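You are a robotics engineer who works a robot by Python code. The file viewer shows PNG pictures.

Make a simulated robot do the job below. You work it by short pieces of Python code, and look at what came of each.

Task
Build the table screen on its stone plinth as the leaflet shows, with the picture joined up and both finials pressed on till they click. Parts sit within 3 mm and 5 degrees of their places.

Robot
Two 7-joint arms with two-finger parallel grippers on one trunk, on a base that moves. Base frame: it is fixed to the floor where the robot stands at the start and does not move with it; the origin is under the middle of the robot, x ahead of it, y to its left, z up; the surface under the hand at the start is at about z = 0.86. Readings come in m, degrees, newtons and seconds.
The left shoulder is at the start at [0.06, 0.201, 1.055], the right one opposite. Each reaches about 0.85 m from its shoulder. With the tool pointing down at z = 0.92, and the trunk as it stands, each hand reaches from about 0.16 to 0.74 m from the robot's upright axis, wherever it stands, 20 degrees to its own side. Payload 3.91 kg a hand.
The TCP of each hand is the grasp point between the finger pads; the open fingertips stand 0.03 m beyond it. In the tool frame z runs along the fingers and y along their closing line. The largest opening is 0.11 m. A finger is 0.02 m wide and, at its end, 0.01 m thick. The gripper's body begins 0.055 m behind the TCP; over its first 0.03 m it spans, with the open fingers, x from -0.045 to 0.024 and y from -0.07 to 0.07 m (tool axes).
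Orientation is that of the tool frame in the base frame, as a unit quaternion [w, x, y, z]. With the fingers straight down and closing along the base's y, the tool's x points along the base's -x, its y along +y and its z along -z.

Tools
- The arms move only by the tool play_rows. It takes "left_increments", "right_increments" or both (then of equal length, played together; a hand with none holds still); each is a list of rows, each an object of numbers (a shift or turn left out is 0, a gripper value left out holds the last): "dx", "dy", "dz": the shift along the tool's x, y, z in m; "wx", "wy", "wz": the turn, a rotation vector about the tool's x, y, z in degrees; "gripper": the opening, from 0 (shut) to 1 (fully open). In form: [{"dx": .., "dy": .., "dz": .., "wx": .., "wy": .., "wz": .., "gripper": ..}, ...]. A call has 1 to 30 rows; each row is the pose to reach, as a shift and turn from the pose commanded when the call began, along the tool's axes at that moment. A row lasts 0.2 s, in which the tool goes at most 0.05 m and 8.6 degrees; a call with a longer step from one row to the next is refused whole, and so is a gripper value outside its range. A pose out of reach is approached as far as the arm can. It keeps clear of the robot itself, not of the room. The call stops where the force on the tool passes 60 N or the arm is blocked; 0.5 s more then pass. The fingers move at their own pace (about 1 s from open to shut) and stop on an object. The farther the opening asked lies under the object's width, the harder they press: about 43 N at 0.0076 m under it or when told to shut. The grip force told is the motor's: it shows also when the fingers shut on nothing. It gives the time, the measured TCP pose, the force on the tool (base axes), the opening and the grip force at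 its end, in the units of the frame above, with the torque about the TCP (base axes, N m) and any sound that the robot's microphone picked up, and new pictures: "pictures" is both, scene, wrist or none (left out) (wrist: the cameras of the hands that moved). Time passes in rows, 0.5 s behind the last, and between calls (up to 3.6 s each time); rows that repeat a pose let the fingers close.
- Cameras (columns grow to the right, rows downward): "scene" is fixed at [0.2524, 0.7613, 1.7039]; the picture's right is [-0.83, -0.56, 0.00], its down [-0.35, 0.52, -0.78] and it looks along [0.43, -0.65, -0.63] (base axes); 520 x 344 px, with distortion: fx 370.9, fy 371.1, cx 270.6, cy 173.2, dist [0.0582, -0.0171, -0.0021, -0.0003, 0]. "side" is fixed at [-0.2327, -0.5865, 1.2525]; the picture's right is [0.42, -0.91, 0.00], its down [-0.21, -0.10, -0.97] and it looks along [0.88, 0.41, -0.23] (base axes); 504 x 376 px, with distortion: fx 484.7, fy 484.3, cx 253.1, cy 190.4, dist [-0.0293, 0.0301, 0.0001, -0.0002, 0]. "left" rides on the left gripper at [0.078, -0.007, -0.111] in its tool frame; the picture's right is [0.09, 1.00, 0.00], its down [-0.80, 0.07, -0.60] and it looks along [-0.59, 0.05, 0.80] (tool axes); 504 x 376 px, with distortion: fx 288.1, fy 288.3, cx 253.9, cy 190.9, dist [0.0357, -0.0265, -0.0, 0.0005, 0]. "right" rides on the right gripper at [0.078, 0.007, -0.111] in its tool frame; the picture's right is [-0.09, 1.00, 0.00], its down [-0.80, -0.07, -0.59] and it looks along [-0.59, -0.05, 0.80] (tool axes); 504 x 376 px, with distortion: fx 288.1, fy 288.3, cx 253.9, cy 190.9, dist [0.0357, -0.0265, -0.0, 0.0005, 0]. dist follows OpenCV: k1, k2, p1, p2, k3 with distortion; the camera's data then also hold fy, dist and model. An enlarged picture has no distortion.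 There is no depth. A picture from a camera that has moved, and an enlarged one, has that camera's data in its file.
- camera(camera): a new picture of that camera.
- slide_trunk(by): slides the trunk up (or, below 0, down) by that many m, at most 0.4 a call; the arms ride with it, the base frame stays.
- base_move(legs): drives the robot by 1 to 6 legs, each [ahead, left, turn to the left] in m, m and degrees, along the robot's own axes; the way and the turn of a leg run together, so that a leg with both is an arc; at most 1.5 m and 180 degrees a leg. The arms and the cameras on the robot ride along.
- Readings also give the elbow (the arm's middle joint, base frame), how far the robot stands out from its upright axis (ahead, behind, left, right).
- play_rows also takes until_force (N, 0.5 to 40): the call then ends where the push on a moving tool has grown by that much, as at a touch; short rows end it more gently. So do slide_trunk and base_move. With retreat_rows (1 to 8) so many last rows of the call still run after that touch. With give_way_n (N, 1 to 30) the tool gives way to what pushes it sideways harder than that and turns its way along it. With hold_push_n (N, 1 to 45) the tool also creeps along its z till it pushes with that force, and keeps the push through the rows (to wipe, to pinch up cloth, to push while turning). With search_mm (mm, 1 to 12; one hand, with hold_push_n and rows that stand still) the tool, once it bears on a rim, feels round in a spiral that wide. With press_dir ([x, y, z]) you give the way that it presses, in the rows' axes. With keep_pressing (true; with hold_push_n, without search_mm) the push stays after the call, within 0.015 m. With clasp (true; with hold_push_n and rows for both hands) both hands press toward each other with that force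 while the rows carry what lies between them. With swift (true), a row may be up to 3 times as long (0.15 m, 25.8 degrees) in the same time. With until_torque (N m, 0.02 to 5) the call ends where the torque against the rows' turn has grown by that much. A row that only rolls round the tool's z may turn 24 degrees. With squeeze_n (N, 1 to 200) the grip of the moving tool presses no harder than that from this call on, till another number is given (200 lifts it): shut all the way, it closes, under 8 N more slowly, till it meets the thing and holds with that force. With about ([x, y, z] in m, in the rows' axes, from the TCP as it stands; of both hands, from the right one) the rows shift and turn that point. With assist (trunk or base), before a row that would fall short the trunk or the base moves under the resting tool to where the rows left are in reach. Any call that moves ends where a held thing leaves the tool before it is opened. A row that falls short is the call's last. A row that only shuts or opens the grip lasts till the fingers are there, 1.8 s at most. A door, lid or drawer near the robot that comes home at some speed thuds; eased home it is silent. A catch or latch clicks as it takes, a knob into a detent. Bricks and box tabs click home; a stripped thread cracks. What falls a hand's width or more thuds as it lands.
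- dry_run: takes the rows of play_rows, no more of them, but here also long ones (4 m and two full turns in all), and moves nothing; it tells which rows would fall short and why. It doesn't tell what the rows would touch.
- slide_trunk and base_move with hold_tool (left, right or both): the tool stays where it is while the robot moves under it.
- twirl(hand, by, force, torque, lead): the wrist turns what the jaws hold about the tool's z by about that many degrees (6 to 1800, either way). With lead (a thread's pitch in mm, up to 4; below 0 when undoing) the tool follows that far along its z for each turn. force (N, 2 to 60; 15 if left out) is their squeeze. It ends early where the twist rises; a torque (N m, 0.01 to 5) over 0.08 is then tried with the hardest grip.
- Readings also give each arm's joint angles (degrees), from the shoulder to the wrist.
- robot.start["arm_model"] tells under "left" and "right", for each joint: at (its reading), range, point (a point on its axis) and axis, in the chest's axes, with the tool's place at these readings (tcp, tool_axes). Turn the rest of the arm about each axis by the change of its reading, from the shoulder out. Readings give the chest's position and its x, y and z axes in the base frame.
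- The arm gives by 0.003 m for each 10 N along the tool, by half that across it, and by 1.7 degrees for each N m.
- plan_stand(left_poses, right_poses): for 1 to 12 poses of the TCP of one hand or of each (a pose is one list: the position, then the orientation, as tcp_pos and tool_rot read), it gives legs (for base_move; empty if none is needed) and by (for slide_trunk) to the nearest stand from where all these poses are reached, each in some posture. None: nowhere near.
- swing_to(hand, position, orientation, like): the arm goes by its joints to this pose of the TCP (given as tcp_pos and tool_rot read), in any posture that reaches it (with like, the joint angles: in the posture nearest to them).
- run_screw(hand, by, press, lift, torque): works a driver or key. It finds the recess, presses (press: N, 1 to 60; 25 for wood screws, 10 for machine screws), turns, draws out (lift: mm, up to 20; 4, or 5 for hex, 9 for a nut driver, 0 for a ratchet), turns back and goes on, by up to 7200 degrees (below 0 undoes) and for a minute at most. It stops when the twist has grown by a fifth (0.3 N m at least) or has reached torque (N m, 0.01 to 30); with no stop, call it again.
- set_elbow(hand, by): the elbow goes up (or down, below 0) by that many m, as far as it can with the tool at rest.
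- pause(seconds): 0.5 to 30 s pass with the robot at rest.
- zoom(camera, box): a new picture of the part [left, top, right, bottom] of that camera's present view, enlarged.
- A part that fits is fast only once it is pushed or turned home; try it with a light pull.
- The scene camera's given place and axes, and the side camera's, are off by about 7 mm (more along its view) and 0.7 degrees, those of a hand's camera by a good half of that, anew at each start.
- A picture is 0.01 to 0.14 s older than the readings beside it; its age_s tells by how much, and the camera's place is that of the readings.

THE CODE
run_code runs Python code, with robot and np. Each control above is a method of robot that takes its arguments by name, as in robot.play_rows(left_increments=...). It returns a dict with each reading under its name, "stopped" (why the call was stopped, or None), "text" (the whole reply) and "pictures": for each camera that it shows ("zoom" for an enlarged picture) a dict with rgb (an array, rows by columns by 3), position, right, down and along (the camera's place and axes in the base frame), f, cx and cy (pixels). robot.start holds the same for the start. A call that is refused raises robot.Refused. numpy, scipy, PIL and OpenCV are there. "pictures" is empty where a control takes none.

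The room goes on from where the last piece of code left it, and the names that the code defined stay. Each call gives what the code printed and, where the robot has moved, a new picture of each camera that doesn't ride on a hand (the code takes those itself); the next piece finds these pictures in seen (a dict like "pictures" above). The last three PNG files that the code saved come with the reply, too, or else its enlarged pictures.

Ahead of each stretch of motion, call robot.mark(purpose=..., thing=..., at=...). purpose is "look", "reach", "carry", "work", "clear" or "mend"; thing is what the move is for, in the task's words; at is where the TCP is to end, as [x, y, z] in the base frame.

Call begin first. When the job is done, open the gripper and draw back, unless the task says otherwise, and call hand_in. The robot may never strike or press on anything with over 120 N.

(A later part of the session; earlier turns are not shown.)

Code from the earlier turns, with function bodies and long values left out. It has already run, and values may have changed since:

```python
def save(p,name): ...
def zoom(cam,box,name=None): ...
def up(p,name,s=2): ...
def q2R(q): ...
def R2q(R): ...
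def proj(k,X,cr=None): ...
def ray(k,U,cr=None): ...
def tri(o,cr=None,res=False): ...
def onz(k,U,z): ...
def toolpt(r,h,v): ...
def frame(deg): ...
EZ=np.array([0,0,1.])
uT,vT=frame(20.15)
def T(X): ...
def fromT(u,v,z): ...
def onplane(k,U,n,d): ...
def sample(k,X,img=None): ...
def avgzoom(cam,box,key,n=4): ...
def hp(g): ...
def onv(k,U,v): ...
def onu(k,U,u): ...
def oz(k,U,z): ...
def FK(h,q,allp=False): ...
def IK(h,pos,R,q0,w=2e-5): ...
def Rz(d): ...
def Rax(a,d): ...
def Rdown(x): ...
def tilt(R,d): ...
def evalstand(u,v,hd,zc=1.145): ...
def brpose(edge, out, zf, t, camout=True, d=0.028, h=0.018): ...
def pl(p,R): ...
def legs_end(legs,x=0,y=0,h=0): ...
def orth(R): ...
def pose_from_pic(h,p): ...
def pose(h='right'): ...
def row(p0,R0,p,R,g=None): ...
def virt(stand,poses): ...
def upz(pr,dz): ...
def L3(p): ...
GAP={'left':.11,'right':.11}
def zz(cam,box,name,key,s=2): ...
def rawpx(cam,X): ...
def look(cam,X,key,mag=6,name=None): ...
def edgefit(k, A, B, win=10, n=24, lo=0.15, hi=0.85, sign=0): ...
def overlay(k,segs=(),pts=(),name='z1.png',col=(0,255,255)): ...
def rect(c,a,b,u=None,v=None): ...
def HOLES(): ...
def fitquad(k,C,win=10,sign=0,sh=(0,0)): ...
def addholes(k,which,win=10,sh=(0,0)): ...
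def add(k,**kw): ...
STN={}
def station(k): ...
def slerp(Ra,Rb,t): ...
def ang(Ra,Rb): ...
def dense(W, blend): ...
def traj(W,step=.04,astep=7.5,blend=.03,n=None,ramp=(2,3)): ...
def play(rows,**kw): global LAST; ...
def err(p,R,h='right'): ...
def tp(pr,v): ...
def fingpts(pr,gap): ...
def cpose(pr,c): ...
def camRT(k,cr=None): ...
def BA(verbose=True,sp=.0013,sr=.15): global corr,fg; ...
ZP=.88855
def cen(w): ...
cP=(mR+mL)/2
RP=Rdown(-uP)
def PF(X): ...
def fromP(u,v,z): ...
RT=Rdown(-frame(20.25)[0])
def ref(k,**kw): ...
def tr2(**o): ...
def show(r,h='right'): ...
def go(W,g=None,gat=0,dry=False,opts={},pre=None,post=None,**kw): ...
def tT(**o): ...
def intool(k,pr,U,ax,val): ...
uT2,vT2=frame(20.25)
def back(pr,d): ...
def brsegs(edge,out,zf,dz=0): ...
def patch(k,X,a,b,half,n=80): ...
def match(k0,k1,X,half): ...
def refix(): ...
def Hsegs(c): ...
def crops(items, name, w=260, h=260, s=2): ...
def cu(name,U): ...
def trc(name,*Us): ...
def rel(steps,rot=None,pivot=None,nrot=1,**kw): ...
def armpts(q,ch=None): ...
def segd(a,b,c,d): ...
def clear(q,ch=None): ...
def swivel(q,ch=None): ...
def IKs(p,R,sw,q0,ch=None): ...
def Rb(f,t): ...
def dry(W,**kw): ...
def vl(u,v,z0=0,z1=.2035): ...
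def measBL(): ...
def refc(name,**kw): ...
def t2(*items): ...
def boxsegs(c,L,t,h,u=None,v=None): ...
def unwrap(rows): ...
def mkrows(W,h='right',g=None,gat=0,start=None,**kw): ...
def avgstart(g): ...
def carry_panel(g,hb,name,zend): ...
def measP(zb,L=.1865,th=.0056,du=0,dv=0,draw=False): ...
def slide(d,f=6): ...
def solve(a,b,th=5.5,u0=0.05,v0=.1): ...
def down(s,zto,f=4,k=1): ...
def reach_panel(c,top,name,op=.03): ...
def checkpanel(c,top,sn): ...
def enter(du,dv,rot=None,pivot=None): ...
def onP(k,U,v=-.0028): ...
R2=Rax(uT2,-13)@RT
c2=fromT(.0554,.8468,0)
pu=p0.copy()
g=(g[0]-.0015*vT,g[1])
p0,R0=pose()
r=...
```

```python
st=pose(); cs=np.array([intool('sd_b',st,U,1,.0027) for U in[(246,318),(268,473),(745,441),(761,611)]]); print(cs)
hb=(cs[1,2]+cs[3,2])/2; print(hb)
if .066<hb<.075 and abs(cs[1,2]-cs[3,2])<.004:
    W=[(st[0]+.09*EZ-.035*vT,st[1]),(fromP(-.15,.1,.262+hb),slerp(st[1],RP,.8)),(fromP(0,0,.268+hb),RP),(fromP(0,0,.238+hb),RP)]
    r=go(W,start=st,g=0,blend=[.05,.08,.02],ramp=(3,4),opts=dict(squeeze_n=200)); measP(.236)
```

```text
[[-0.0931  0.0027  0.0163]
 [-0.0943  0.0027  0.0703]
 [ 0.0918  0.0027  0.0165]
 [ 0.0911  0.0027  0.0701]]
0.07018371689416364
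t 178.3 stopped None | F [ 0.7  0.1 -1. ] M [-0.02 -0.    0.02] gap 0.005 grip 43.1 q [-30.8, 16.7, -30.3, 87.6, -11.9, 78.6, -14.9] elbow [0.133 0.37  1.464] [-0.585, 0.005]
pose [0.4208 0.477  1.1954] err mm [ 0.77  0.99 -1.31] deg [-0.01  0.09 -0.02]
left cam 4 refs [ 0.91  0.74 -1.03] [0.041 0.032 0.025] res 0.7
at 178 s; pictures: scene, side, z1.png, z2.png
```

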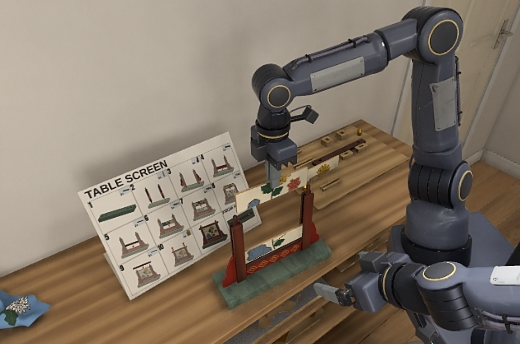

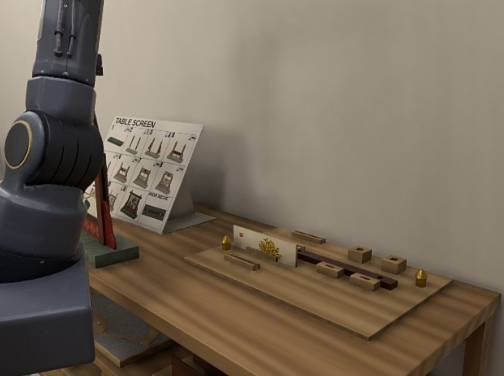

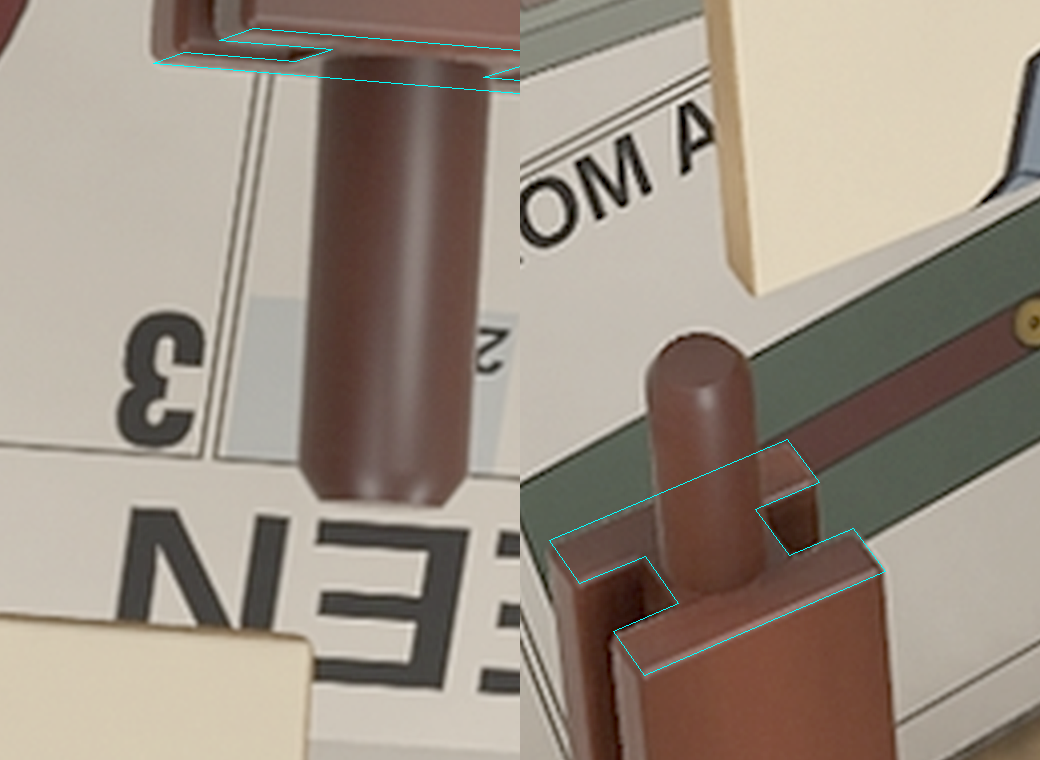

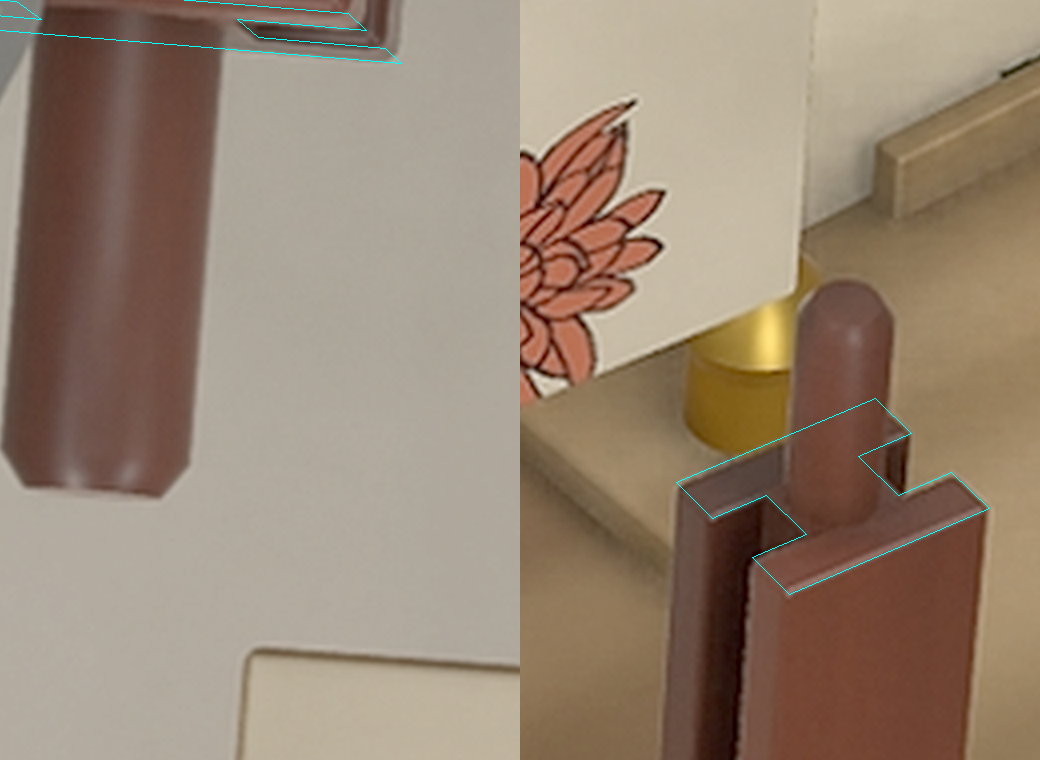

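```python
pa,pb=trc('z1',(381,503),(698,361)),trc('z2',(93,492),(847,303)); u0=(PF(pa)[0]+PF(pb)[0])*500
s=solve(trc('z1',(314,637),(756,297)),trc('z2',(244,647),(797,288)),th=5.6,v0=.3,u0=u0-.5)
if abs(s['du'])<5 and abs(s['dv'])<5:
    r=down(s,207); measP(.2065)
```

```text
[ 99.9    0.17 229.36] [0.12, 0.12]
   [-100.2     0.27  229.38] [0.19, 0.19]
   [ 95.12  -3.09 237.72] [0.06, 0.06]
   [-91.23  -2.67 237.42] [0.07, 0.07]
L 186.4 {'du': np.float64(-2.59), 'dv': np.float64(0.38), 'z': np.float64(237.57), 'rot': array([ 0.  , -0.09, -0.13]), 'pivot': array([0.59, 0.23, 1.13])}
t 180.4 stopped None | F [0.3 0.2 0. ] M [-0.01 -0.03 -0.01] gap 0.005 grip 42.6 q [-29.3, 17.5, -30.4, 92.1, -11.8, 73.0, -15.3] elbow [0.14  0.374 1.463] [-0.585, 0.005]
moved [ -2.4   0.4 -30.3] at [ -1.6   1.3 276.6]
left cam 3 refs [ 0.83  0.56 -0.97] [0.025 0.042 0.024] res 1.1
at 180 s; pictures: scene, side, z1.png, z2.png
```

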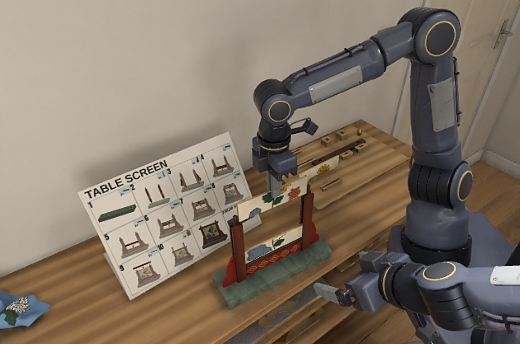

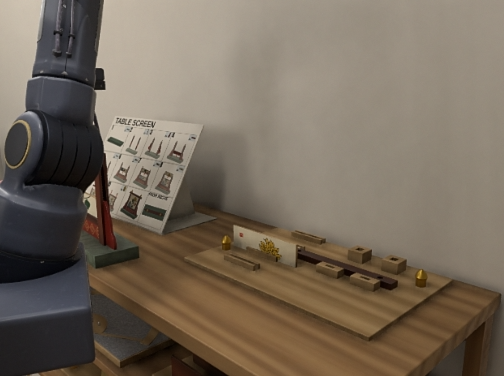

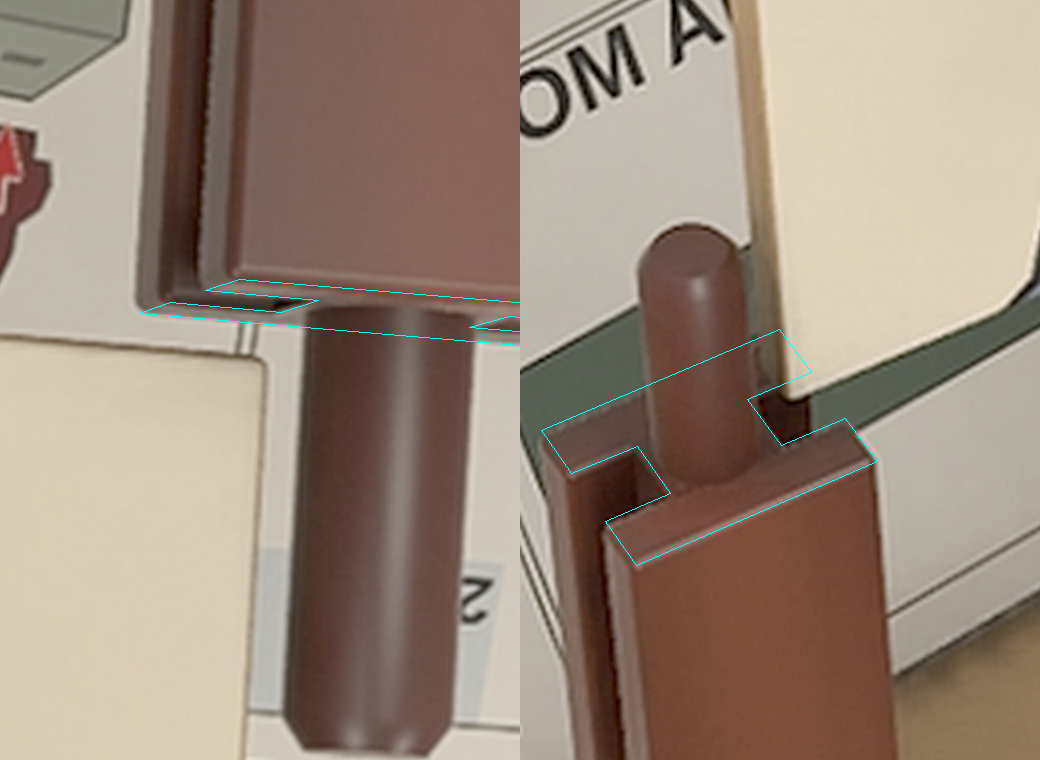

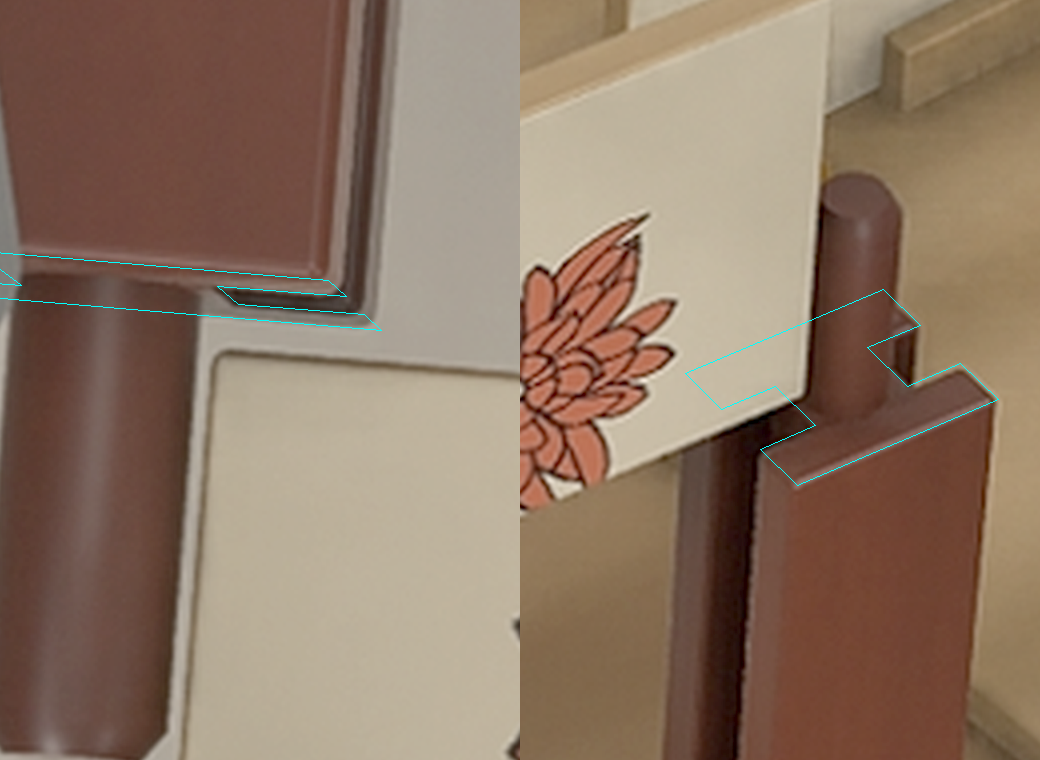

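```python
def solve2(a,b,c,d):
    C,D=PF(c)*1000,PF(d)*1000
    s=solve(a,b,th=5.6,u0=(C[0]+D[0])/2,v0=(C[1]+D[1])/2+9.8); return s
s=solve2(trc('z1',(268,357),(790,402)),trc('z2',(212,350),(806,394)),trc('z1',(234,272),(875,460)),trc('z2',(319,272),(797,486)))
if abs(s['du'])<2.5 and abs(s['dv'])<2:
    r=enter(s['du']*.9,s['dv'],s['rot'],s['pivot'])
    if r['stopped']: measP(.2035)
    else:
        r=slide(s['z']-20-97.5); look('left',cP+.08*EZ,'lc_a',2,'z1.png')
```

```text
[ 91.94  -1.68 206.75] [0.14, 0.14]
   [-94.21  -1.73 206.66] [0.24, 0.24]
   [ 87.21  -9.26 203.  ] [0.04, 0.04]
   [-87.78  -9.44 202.95] [0.17, 0.17]
L 186.2 {'du': np.float64(0.85), 'dv': np.float64(-0.65), 'z': np.float64(206.71), 'rot': array([ 0.  , -0.03,  0.02]), 'pivot': array([0.59, 0.23, 1.1 ])}
t 183.0 stopped None | F [-0.1  0.4 -0.3] M [-0.04  0.    0.01] gap 0.005 grip 42.5 q [-28.3, 18.4, -30.3, 94.6, -11.5, 69.5, -15.5] elbow [0.143 0.371 1.461] [-0.585, 0.005]
moved [ -0.4  -0.  -19.9] at [ -2.    1.3 256.7]
t 187.6 stopped stopped in row 14 (right hand): the force on the tool changed by as much as was asked; the commanded pose now lies on the row's line, as far along as the tool got | F [ 0.6 -0.2  1.7] M [ 0.04 -0.07  0.01] gap 0.005 grip 43.2 q [-22.6, 25.7, -29.3, 102.5, -9.6, 53.6, -17.4] elbow [0.184 0.378 1.446] [-0.585, 0.005]
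moved [  0.6   0.1 -89.5] at [ -1.3   1.4 167.3]
at 188 s; pictures: scene, side, z1.png
```

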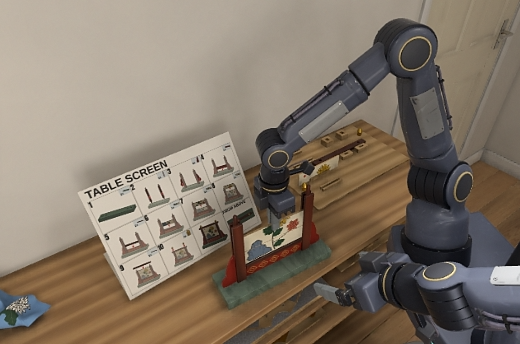

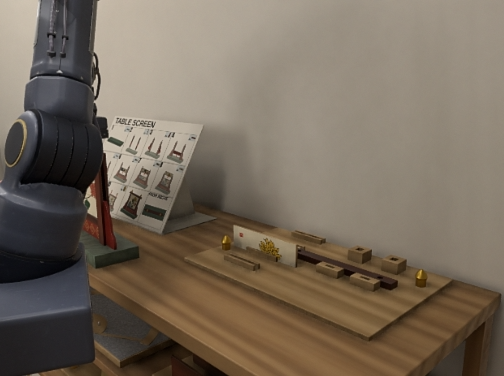

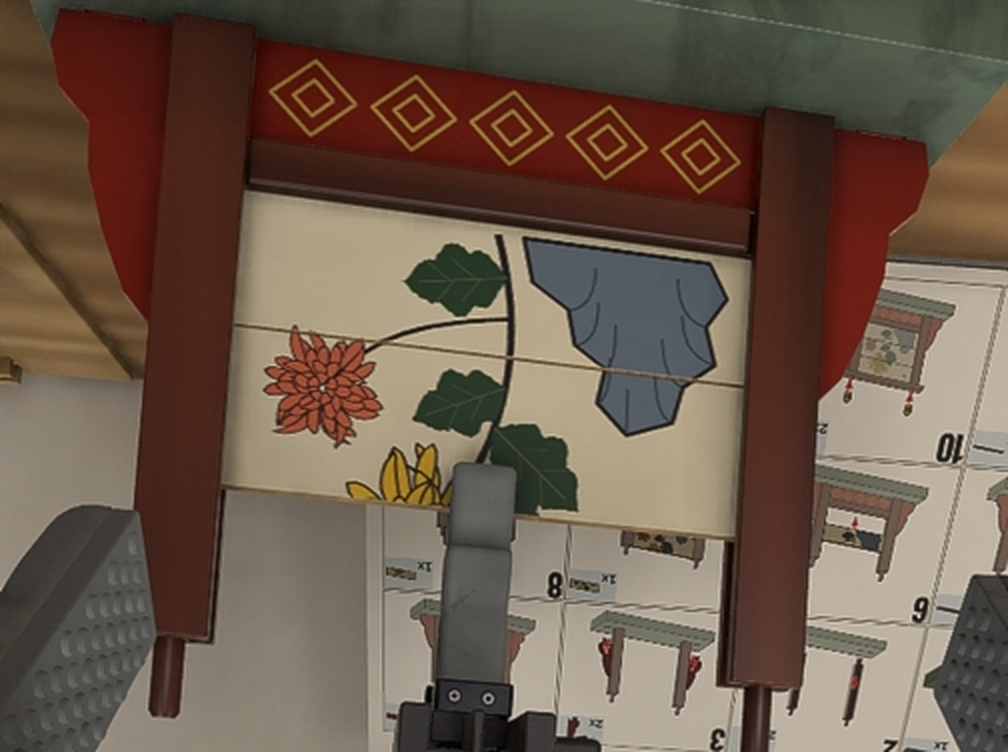

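```python
c3=fromT(.0563,.6955,0)
g,r=reach_panel(c3,.9193,'top picture strip',.03)
checkpanel(c3,.9193,'r17')
overlay('sd_b',pts=proj('sd_b',np.array(fingpts(STN['r17'],GAP['right']))),segs=boxsegs(c3+.9193*EZ,.1865,.0054,0,uT2,vT2),name='z2.png')
```

```text
t 192.3 stopped None | F [ 0.2  0.6 -0.6] M [-0.03 -0.03 -0.01] gap 0.0296 grip 0.1 q [33.4, 27.0, -45.6, 100.0, 19.2, 41.9, -108.7] elbow [0.124 0.494 1.396] [-0.585, 0.005]
pose [0.054  0.6951 0.9584] err mm [-2.33 -0.36  1.12] deg [-0.09 -0.29 -0.12]
at 192 s; pictures: scene, side, z1.png, z2.png
```

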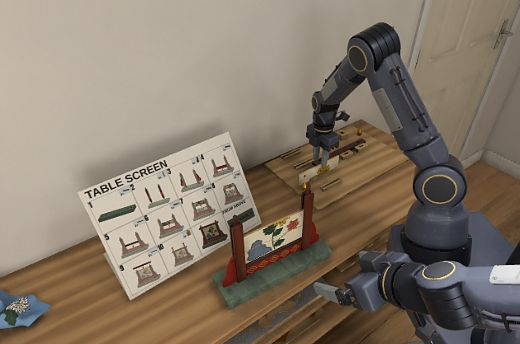

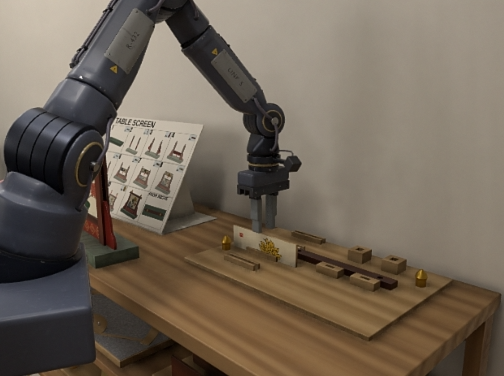

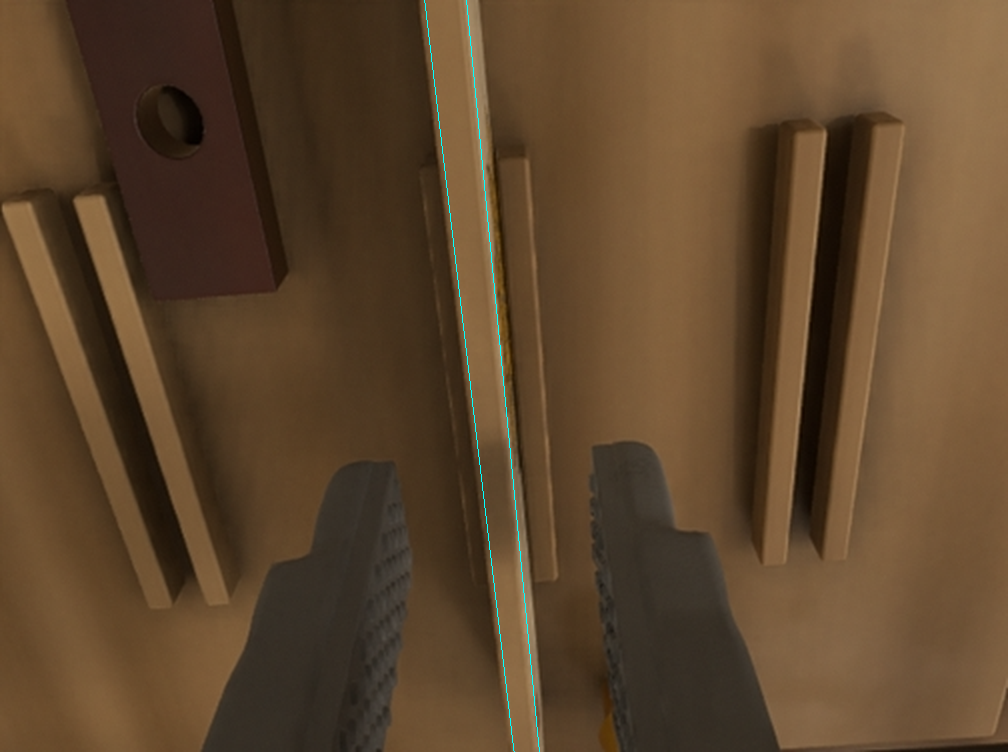

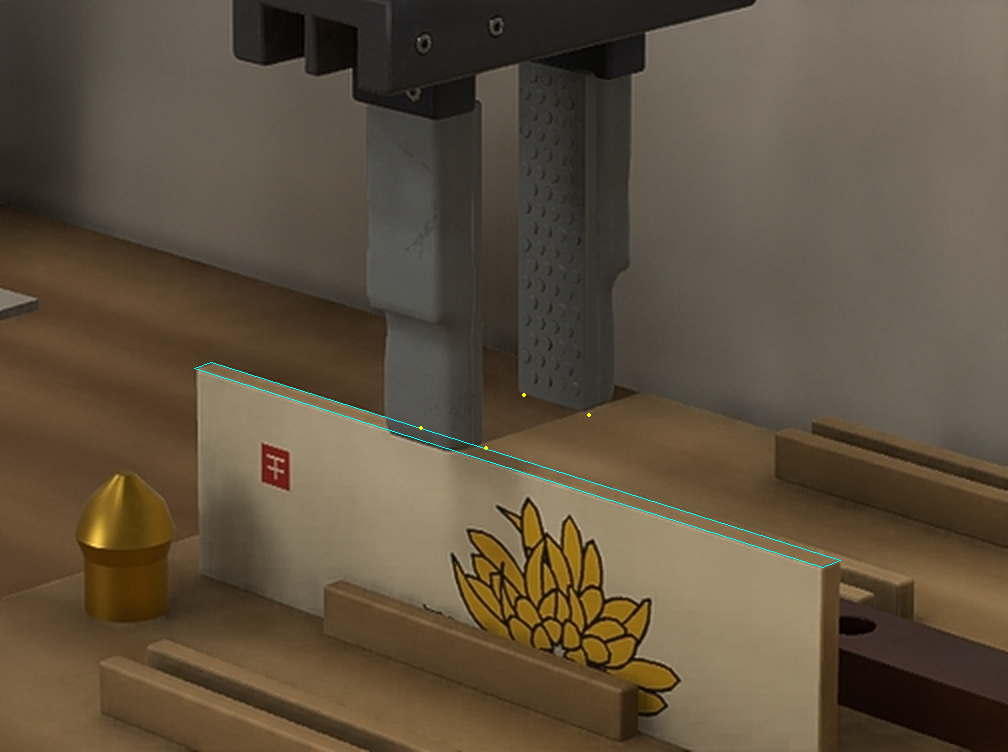

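```python
r=go([(g[0]-.0012*uT,g[1])],step=.015,post=0,ramp=(1,2))
if r and 0.003<r['right_finger_gap']<.007:
    r=carry_panel(g,.0615,'top picture strip',.152); measP(.236)
```

```text
t 195.2 stopped None | F [-0.3  2.6  0.3] M [-0.18  0.04 -0.09] gap 0.0043 grip 43.2 q [37.1, 30.1, -42.0, 100.3, 22.3, 38.5, -111.3] elbow [0.126 0.512 1.38 ] [-0.585, 0.005]
pose [0.0573 0.6947 0.9313] err mm [ 2.22 -0.78 -0.03] deg [-0.18  0.18  0.06]
t 200.2 stopped None | F [ 0.8 -0.2 -0.4] M [-0.02 -0.   -0.04] gap 0.0043 grip 43.1 q [-23.5, 15.8, -21.9, 88.7, -14.5, 77.7, -13.6] elbow [0.129 0.381 1.46 ] [-0.585, 0.005]
pose [0.4184 0.4799 1.1882] err mm [-1.57  3.92  2.18] deg [0.12 0.12 0.19]
left cam 2 refs [ 0.45  0.2  -0.27] [-0.015  0.024 -0.049] res 0.2
at 200 s; pictures: scene, side, z1.png, z2.png
```

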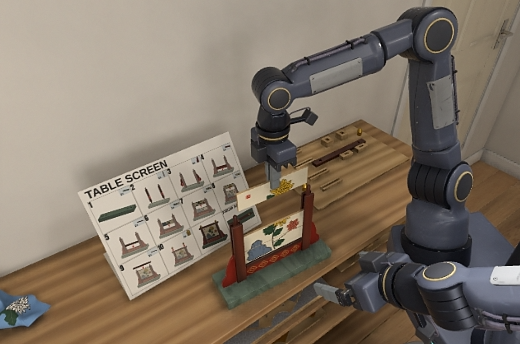

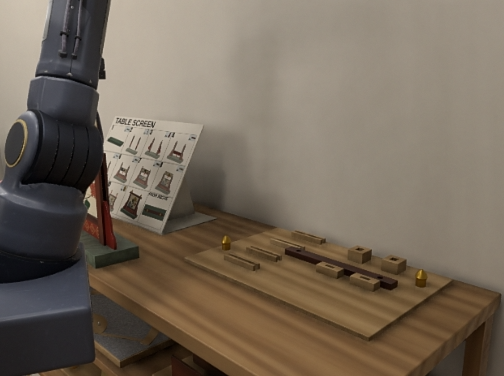

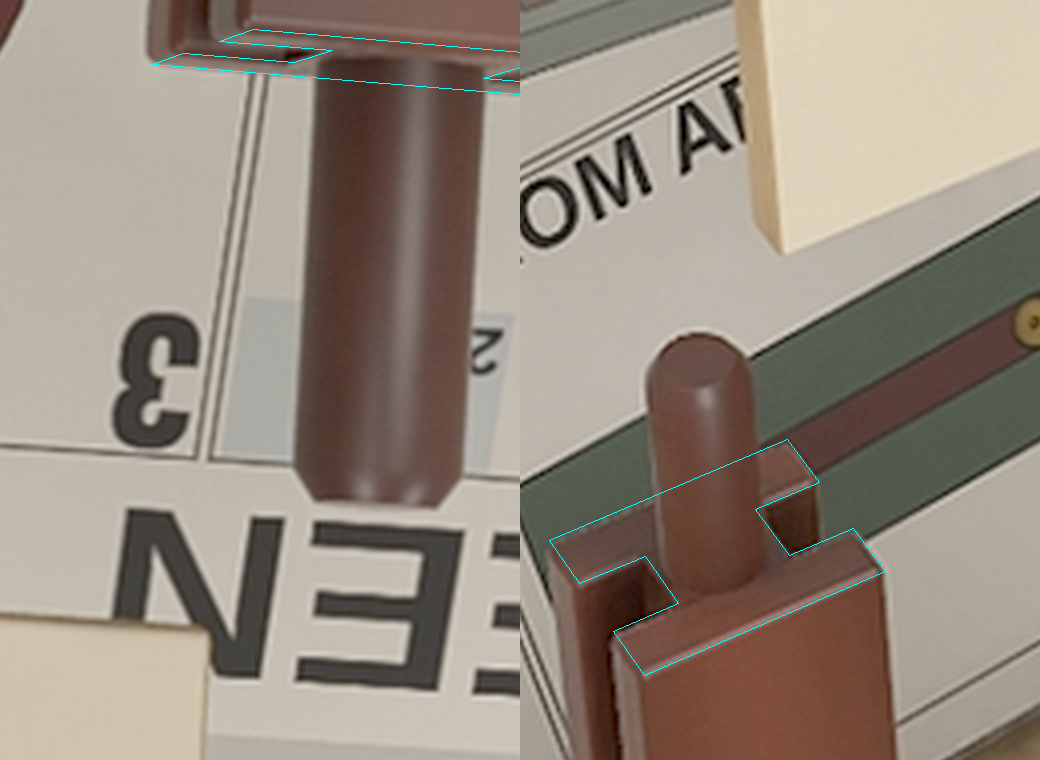

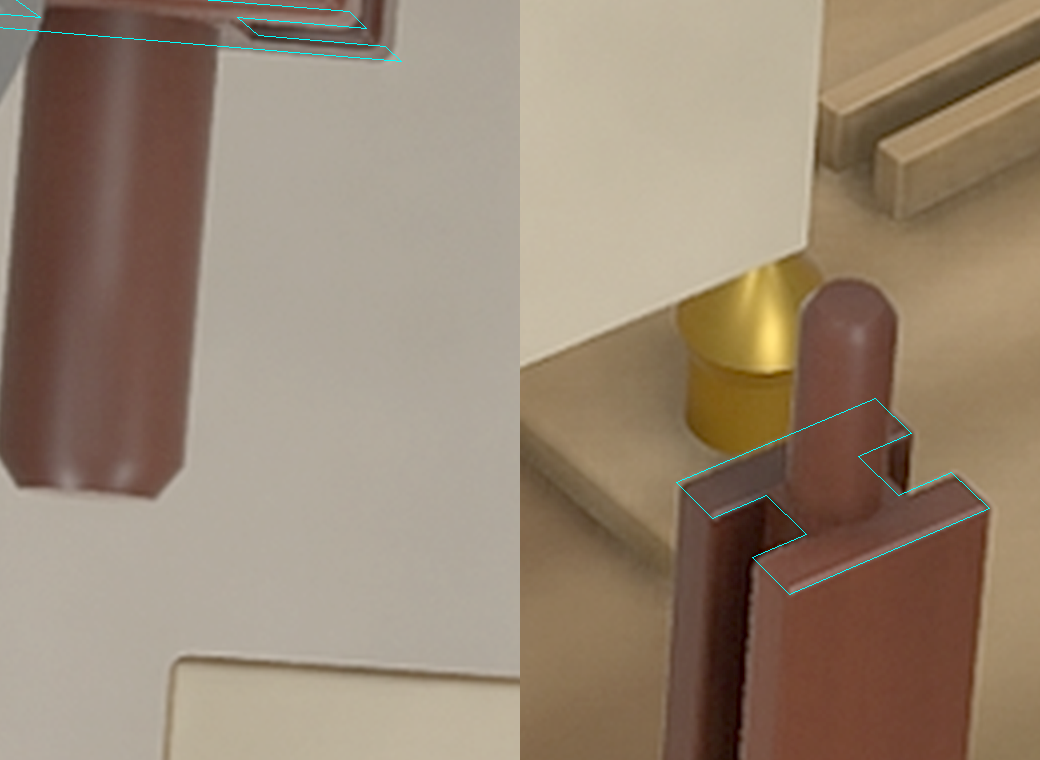

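```python
pa,pb=trc('z1',(376,504),(698,361)),trc('z2',(87,493),(849,302)); u0=(PF(pa)[0]+PF(pb)[0])*500; v0=(PF(pa)[1]+PF(pb)[1])*500
s=solve(trc('z1',(212,629),(783,256)),trc('z2',(172,654),(808,244)),th=5.6,v0=v0+.8,u0=u0-1.3)
if abs(s['du'])<5 and abs(s['dv'])<5:
    r=down(s,207); measP(.2065)
```

```text
[ 99.77   0.31 229.3 ] [0.22, 0.22]
   [-100.42    0.22  229.47] [0.21, 0.21]
   [ 90.3    0.77 237.38] [0.06, 0.06]
   [-95.73   1.84 237.9 ] [0.03, 0.03]
L 186.0 {'du': np.float64(1.09), 'dv': np.float64(-3.04), 'z': np.float64(237.64), 'rot': array([ 0.  ,  0.16, -0.33]), 'pivot': array([0.59, 0.23, 1.13])}
t 202.4 stopped None | F [ 0.3 -0.6  0.1] M [-0.02 -0.02  0.  ] gap 0.0043 grip 43.3 q [-22.9, 17.3, -21.8, 93.1, -14.3, 72.0, -12.1] elbow [0.139 0.382 1.459] [-0.585, 0.005]
moved [  2.6  -8.4 -31.5] at [  1.4  -4.4 268.2]
left cam 1 refs [ 0.45  0.31 -0.03] [-0.027  0.035 -0.025] res 0.1
at 202 s; pictures: scene, side, z1.png, z2.png
```

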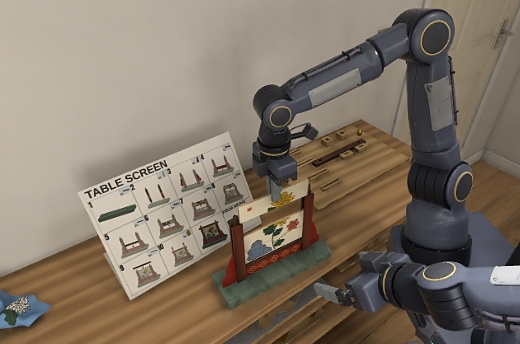

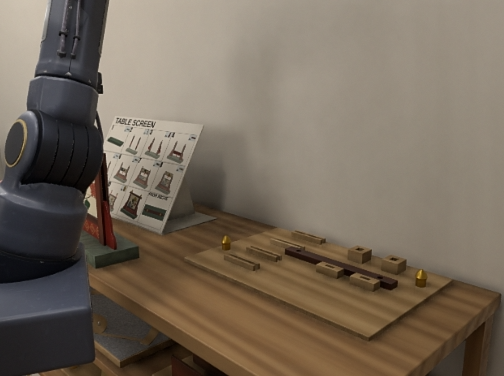

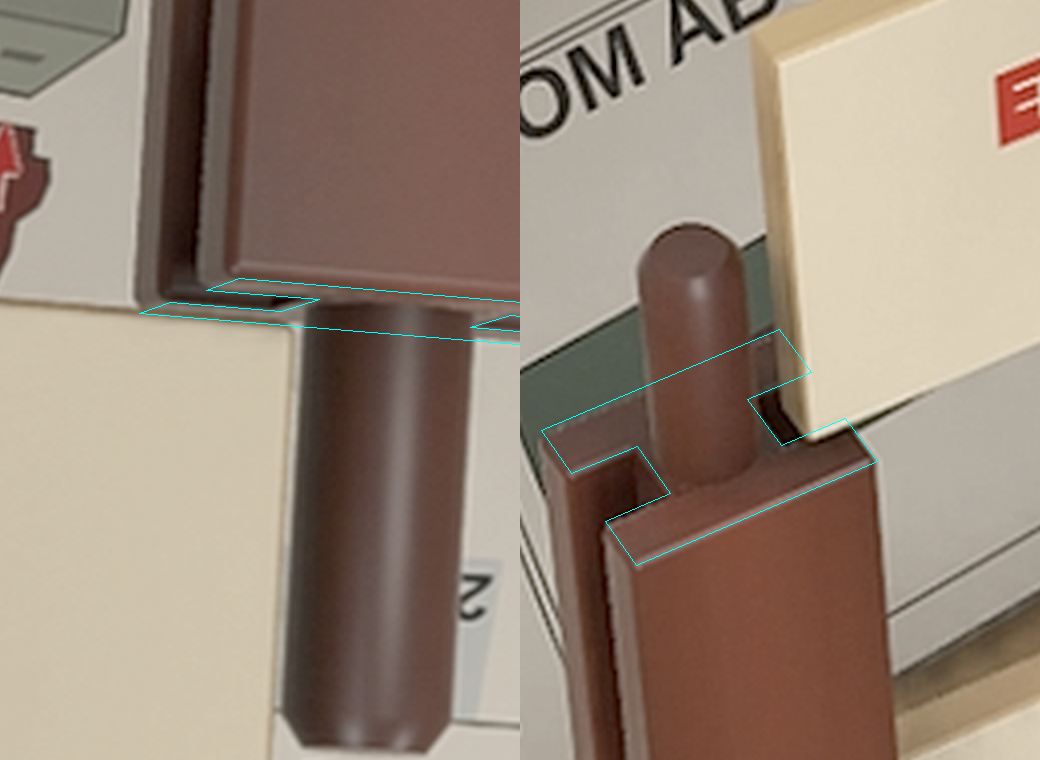

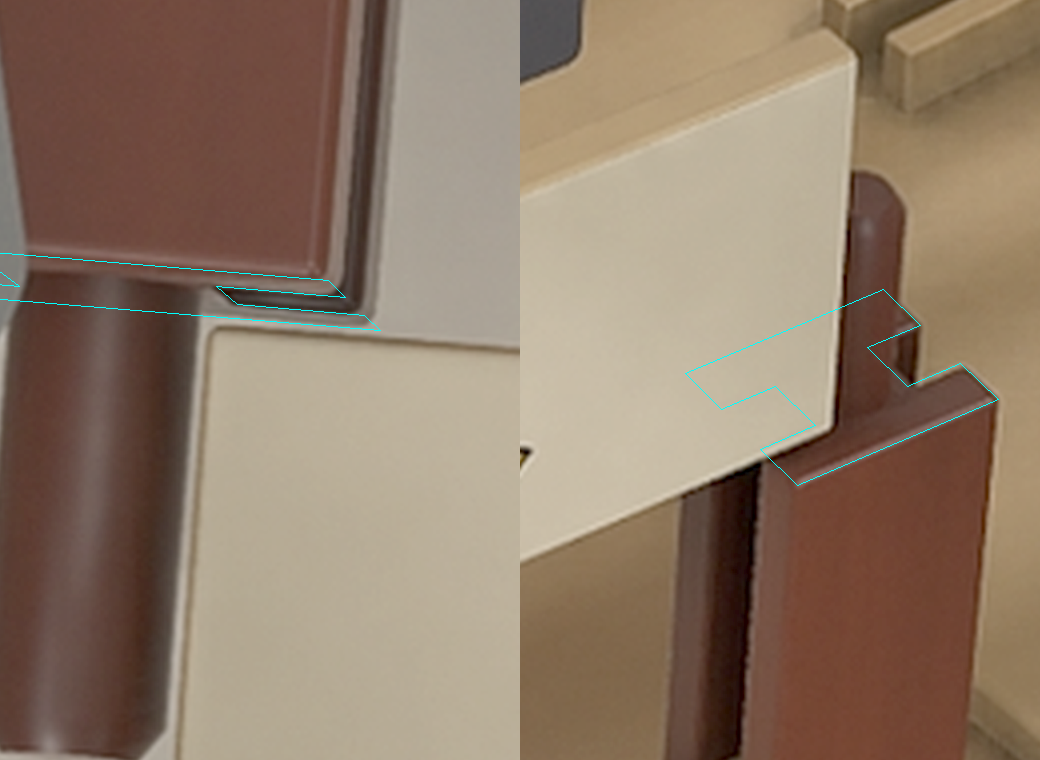

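```python
s=solve2(trc('z1',(293,324),(811,443)),trc('z2',(207,325),(834,426)),trc('z1',(232,271),(875,460)),trc('z2',(318,272),(798,486)))
if abs(s['du'])<2.5 and abs(s['dv'])<5:
    k=.8
    r=rel([(s['du']*k*f,s['dv']*k*f,0) for f in (.5,1)],rot=s['rot'],pivot=s['pivot'],until_force=4); measP(.2065)
```

```text
[ 92.02  -5.97 205.2 ] [0.21, 0.21]
   [-93.92  -6.75 206.03] [0.03, 0.03]
   [ 87.13  -9.16 202.93] [0.08, 0.08]
   [-87.82  -9.51 202.95] [0.14, 0.14]
L 185.9 {'du': np.float64(0.6), 'dv': np.float64(4.03), 'z': np.float64(205.61), 'rot': array([0.  , 0.25, 0.24]), 'pivot': array([0.59, 0.23, 1.09])}
t 203.2 stopped None | F [ 0.  -0.5 -1.4] M [0. 0. 0.] gap 0.0043 grip 43.5 q [-22.6, 17.1, -22.0, 93.2, -14.5, 71.5, -12.5] elbow [0.135 0.382 1.458] [-0.585, 0.005]
moved [-1.2  5.4 -1.3] at [  0.1   1.1 266.9]
left cam 1 refs [ 0.41  0.28 -0.02] [-0.024  0.032 -0.023] res 0.1
at 203 s; pictures: scene, side, z1.png, z2.png
```

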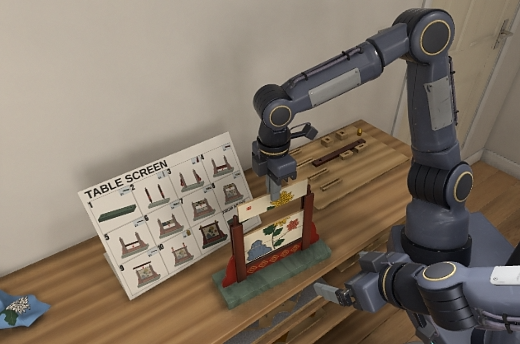

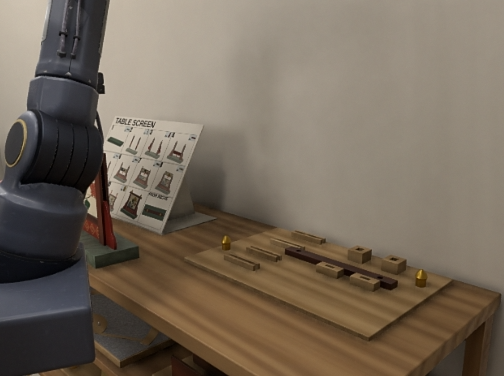

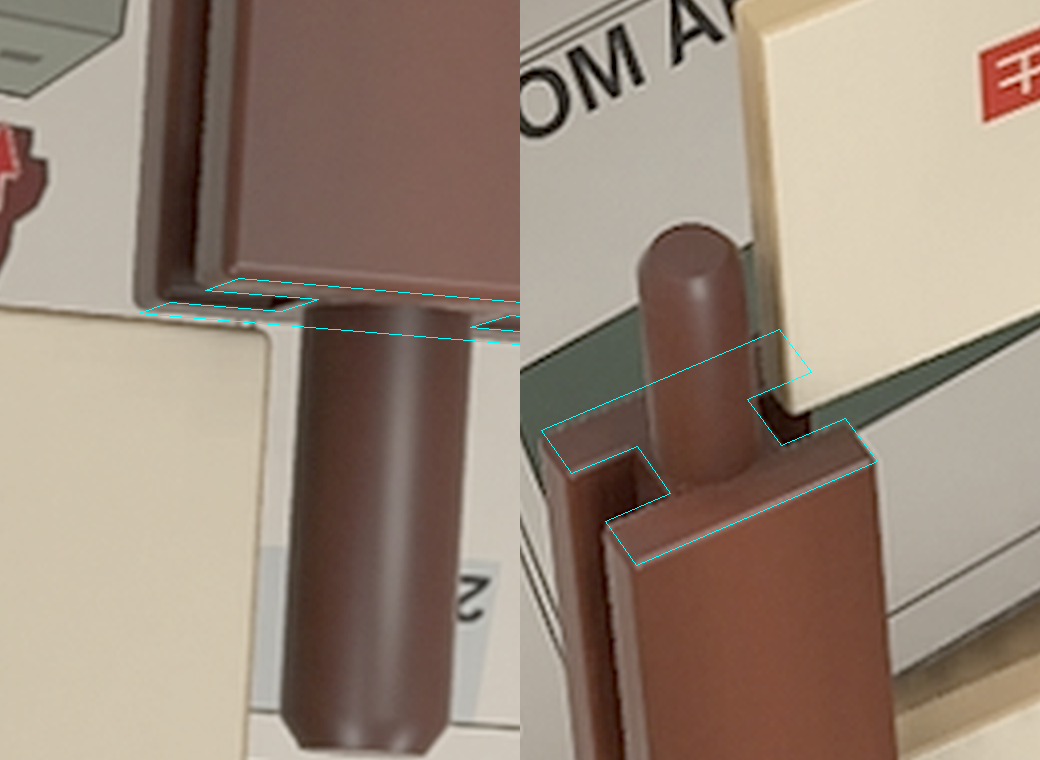

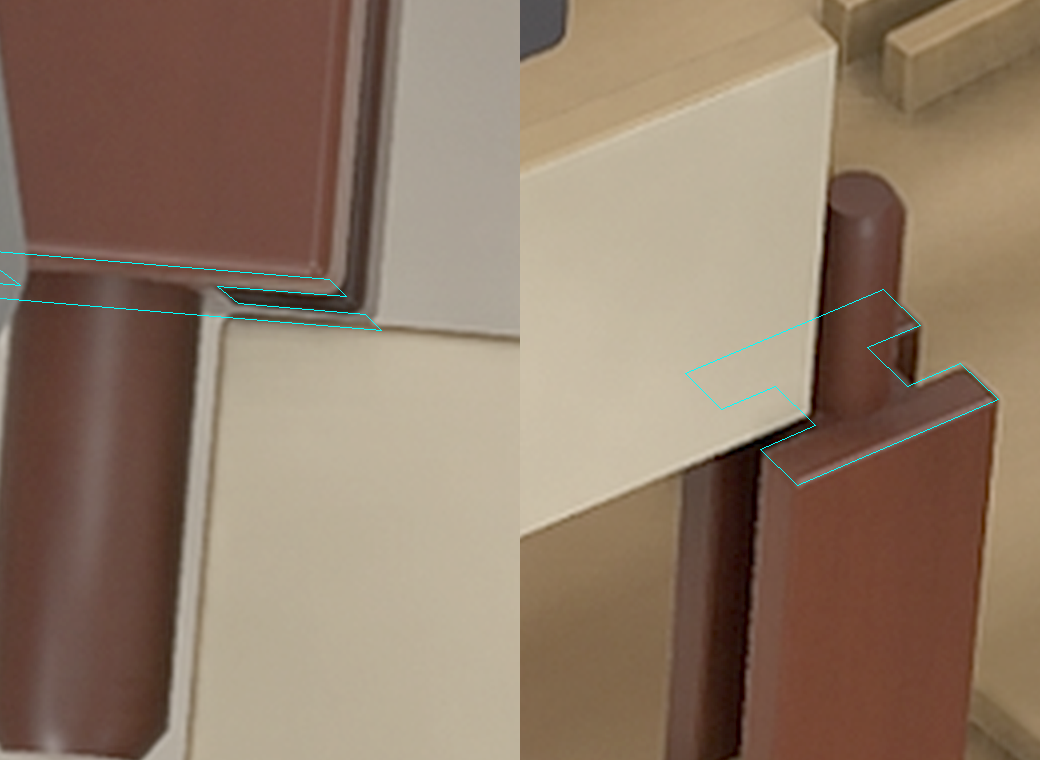

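```python
s=solve2(trc('z1',(271,328),(793,417)),trc('z2',(221,315),(812,409)),trc('z1',(231,270),(875,460)),trc('z2',(318,271),(798,486)))
if abs(s['du'])<2.5 and abs(s['dv'])<2:
    r=enter(s['du']*.8,s['dv']*.8,s['rot'],s['pivot'])
    if r['stopped']: measP(.2035)
    else:
        r=slide(s['z']-20-151.5); look('left',cP+.12*EZ,'lc_a',2,'z1.png')
```

```text
[ 91.92  -2.06 205.09] [0.16, 0.16]
   [-94.07  -2.63 205.02] [0.15, 0.15]
   [ 87.11  -9.11 202.87] [0.08, 0.08]
   [-87.86  -9.48 202.93] [0.15, 0.15]
L 186.0 {'du': np.float64(0.7), 'dv': np.float64(0.05), 'z': np.float64(205.06), 'rot': array([ 0.  , -0.02,  0.18]), 'pivot': array([0.59, 0.23, 1.09])}
t 205.8 stopped None | F [ 1.2 -0.7  0.3] M [ 0.01  0.02 -0.02] gap 0.0043 grip 43.2 q [-23.4, 18.5, -24.4, 95.4, -13.5, 67.9, -13.9] elbow [0.144 0.379 1.459] [-0.585, 0.005]
moved [  0.8  -0.6 -19.8] at [  0.9   0.4 247.1]
t 208.3 stopped stopped in row 8 (right hand): the force on the tool changed by as much as was asked; the commanded pose now lies on the row's line, as far along as the tool got | F [ 0.2 -0.5  0.5] M [ 0.01 -0.05 -0.01] gap 0.0043 grip 43.0 q [-21.6, 21.3, -24.3, 98.4, -13.0, 62.0, -14.2] elbow [0.16  0.383 1.456] [-0.586, 0.004]
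moved [  0.9  -0.2 -33.6] at [  1.8   0.2 213.5]
at 208 s; pictures: scene, side, z1.png
```

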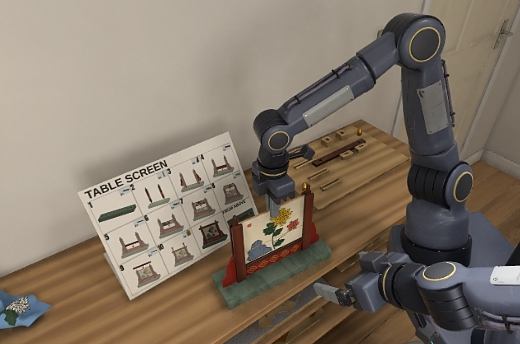

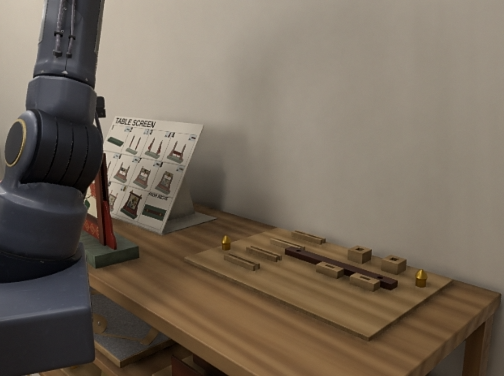

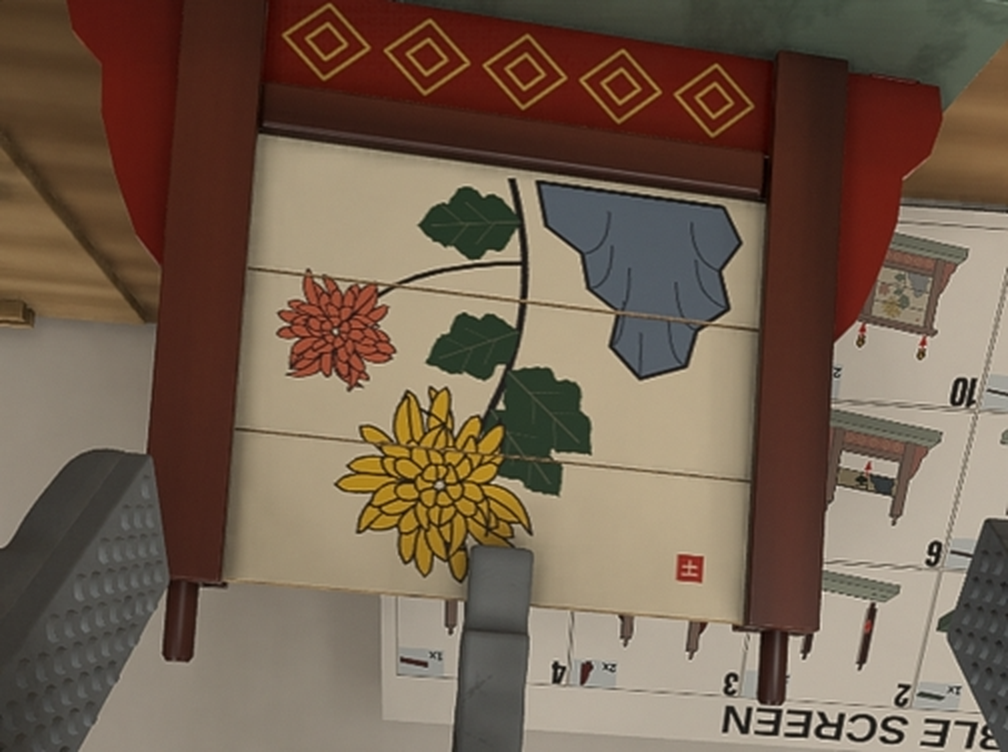

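```python
look('side',fromT(-.1,.745,.88),'sd_tr',3.6,'z1.png'); look('scene',fromT(-.12,.75,.88),'sc_tr',6,'z2.png')
look('side',fromT(-.258,.79,.885),'sd_f2',6); look('scene',fromT(-.258,.79,.885),'sc_f2',6)
crops([('sd_f2',fromT(-.258,.79,.885),[]),('sc_f2',fromT(-.258,.79,.885),[])],'z3')
```

```text
at 208 s; pictures: z1.png, z2.png, z3.png
```

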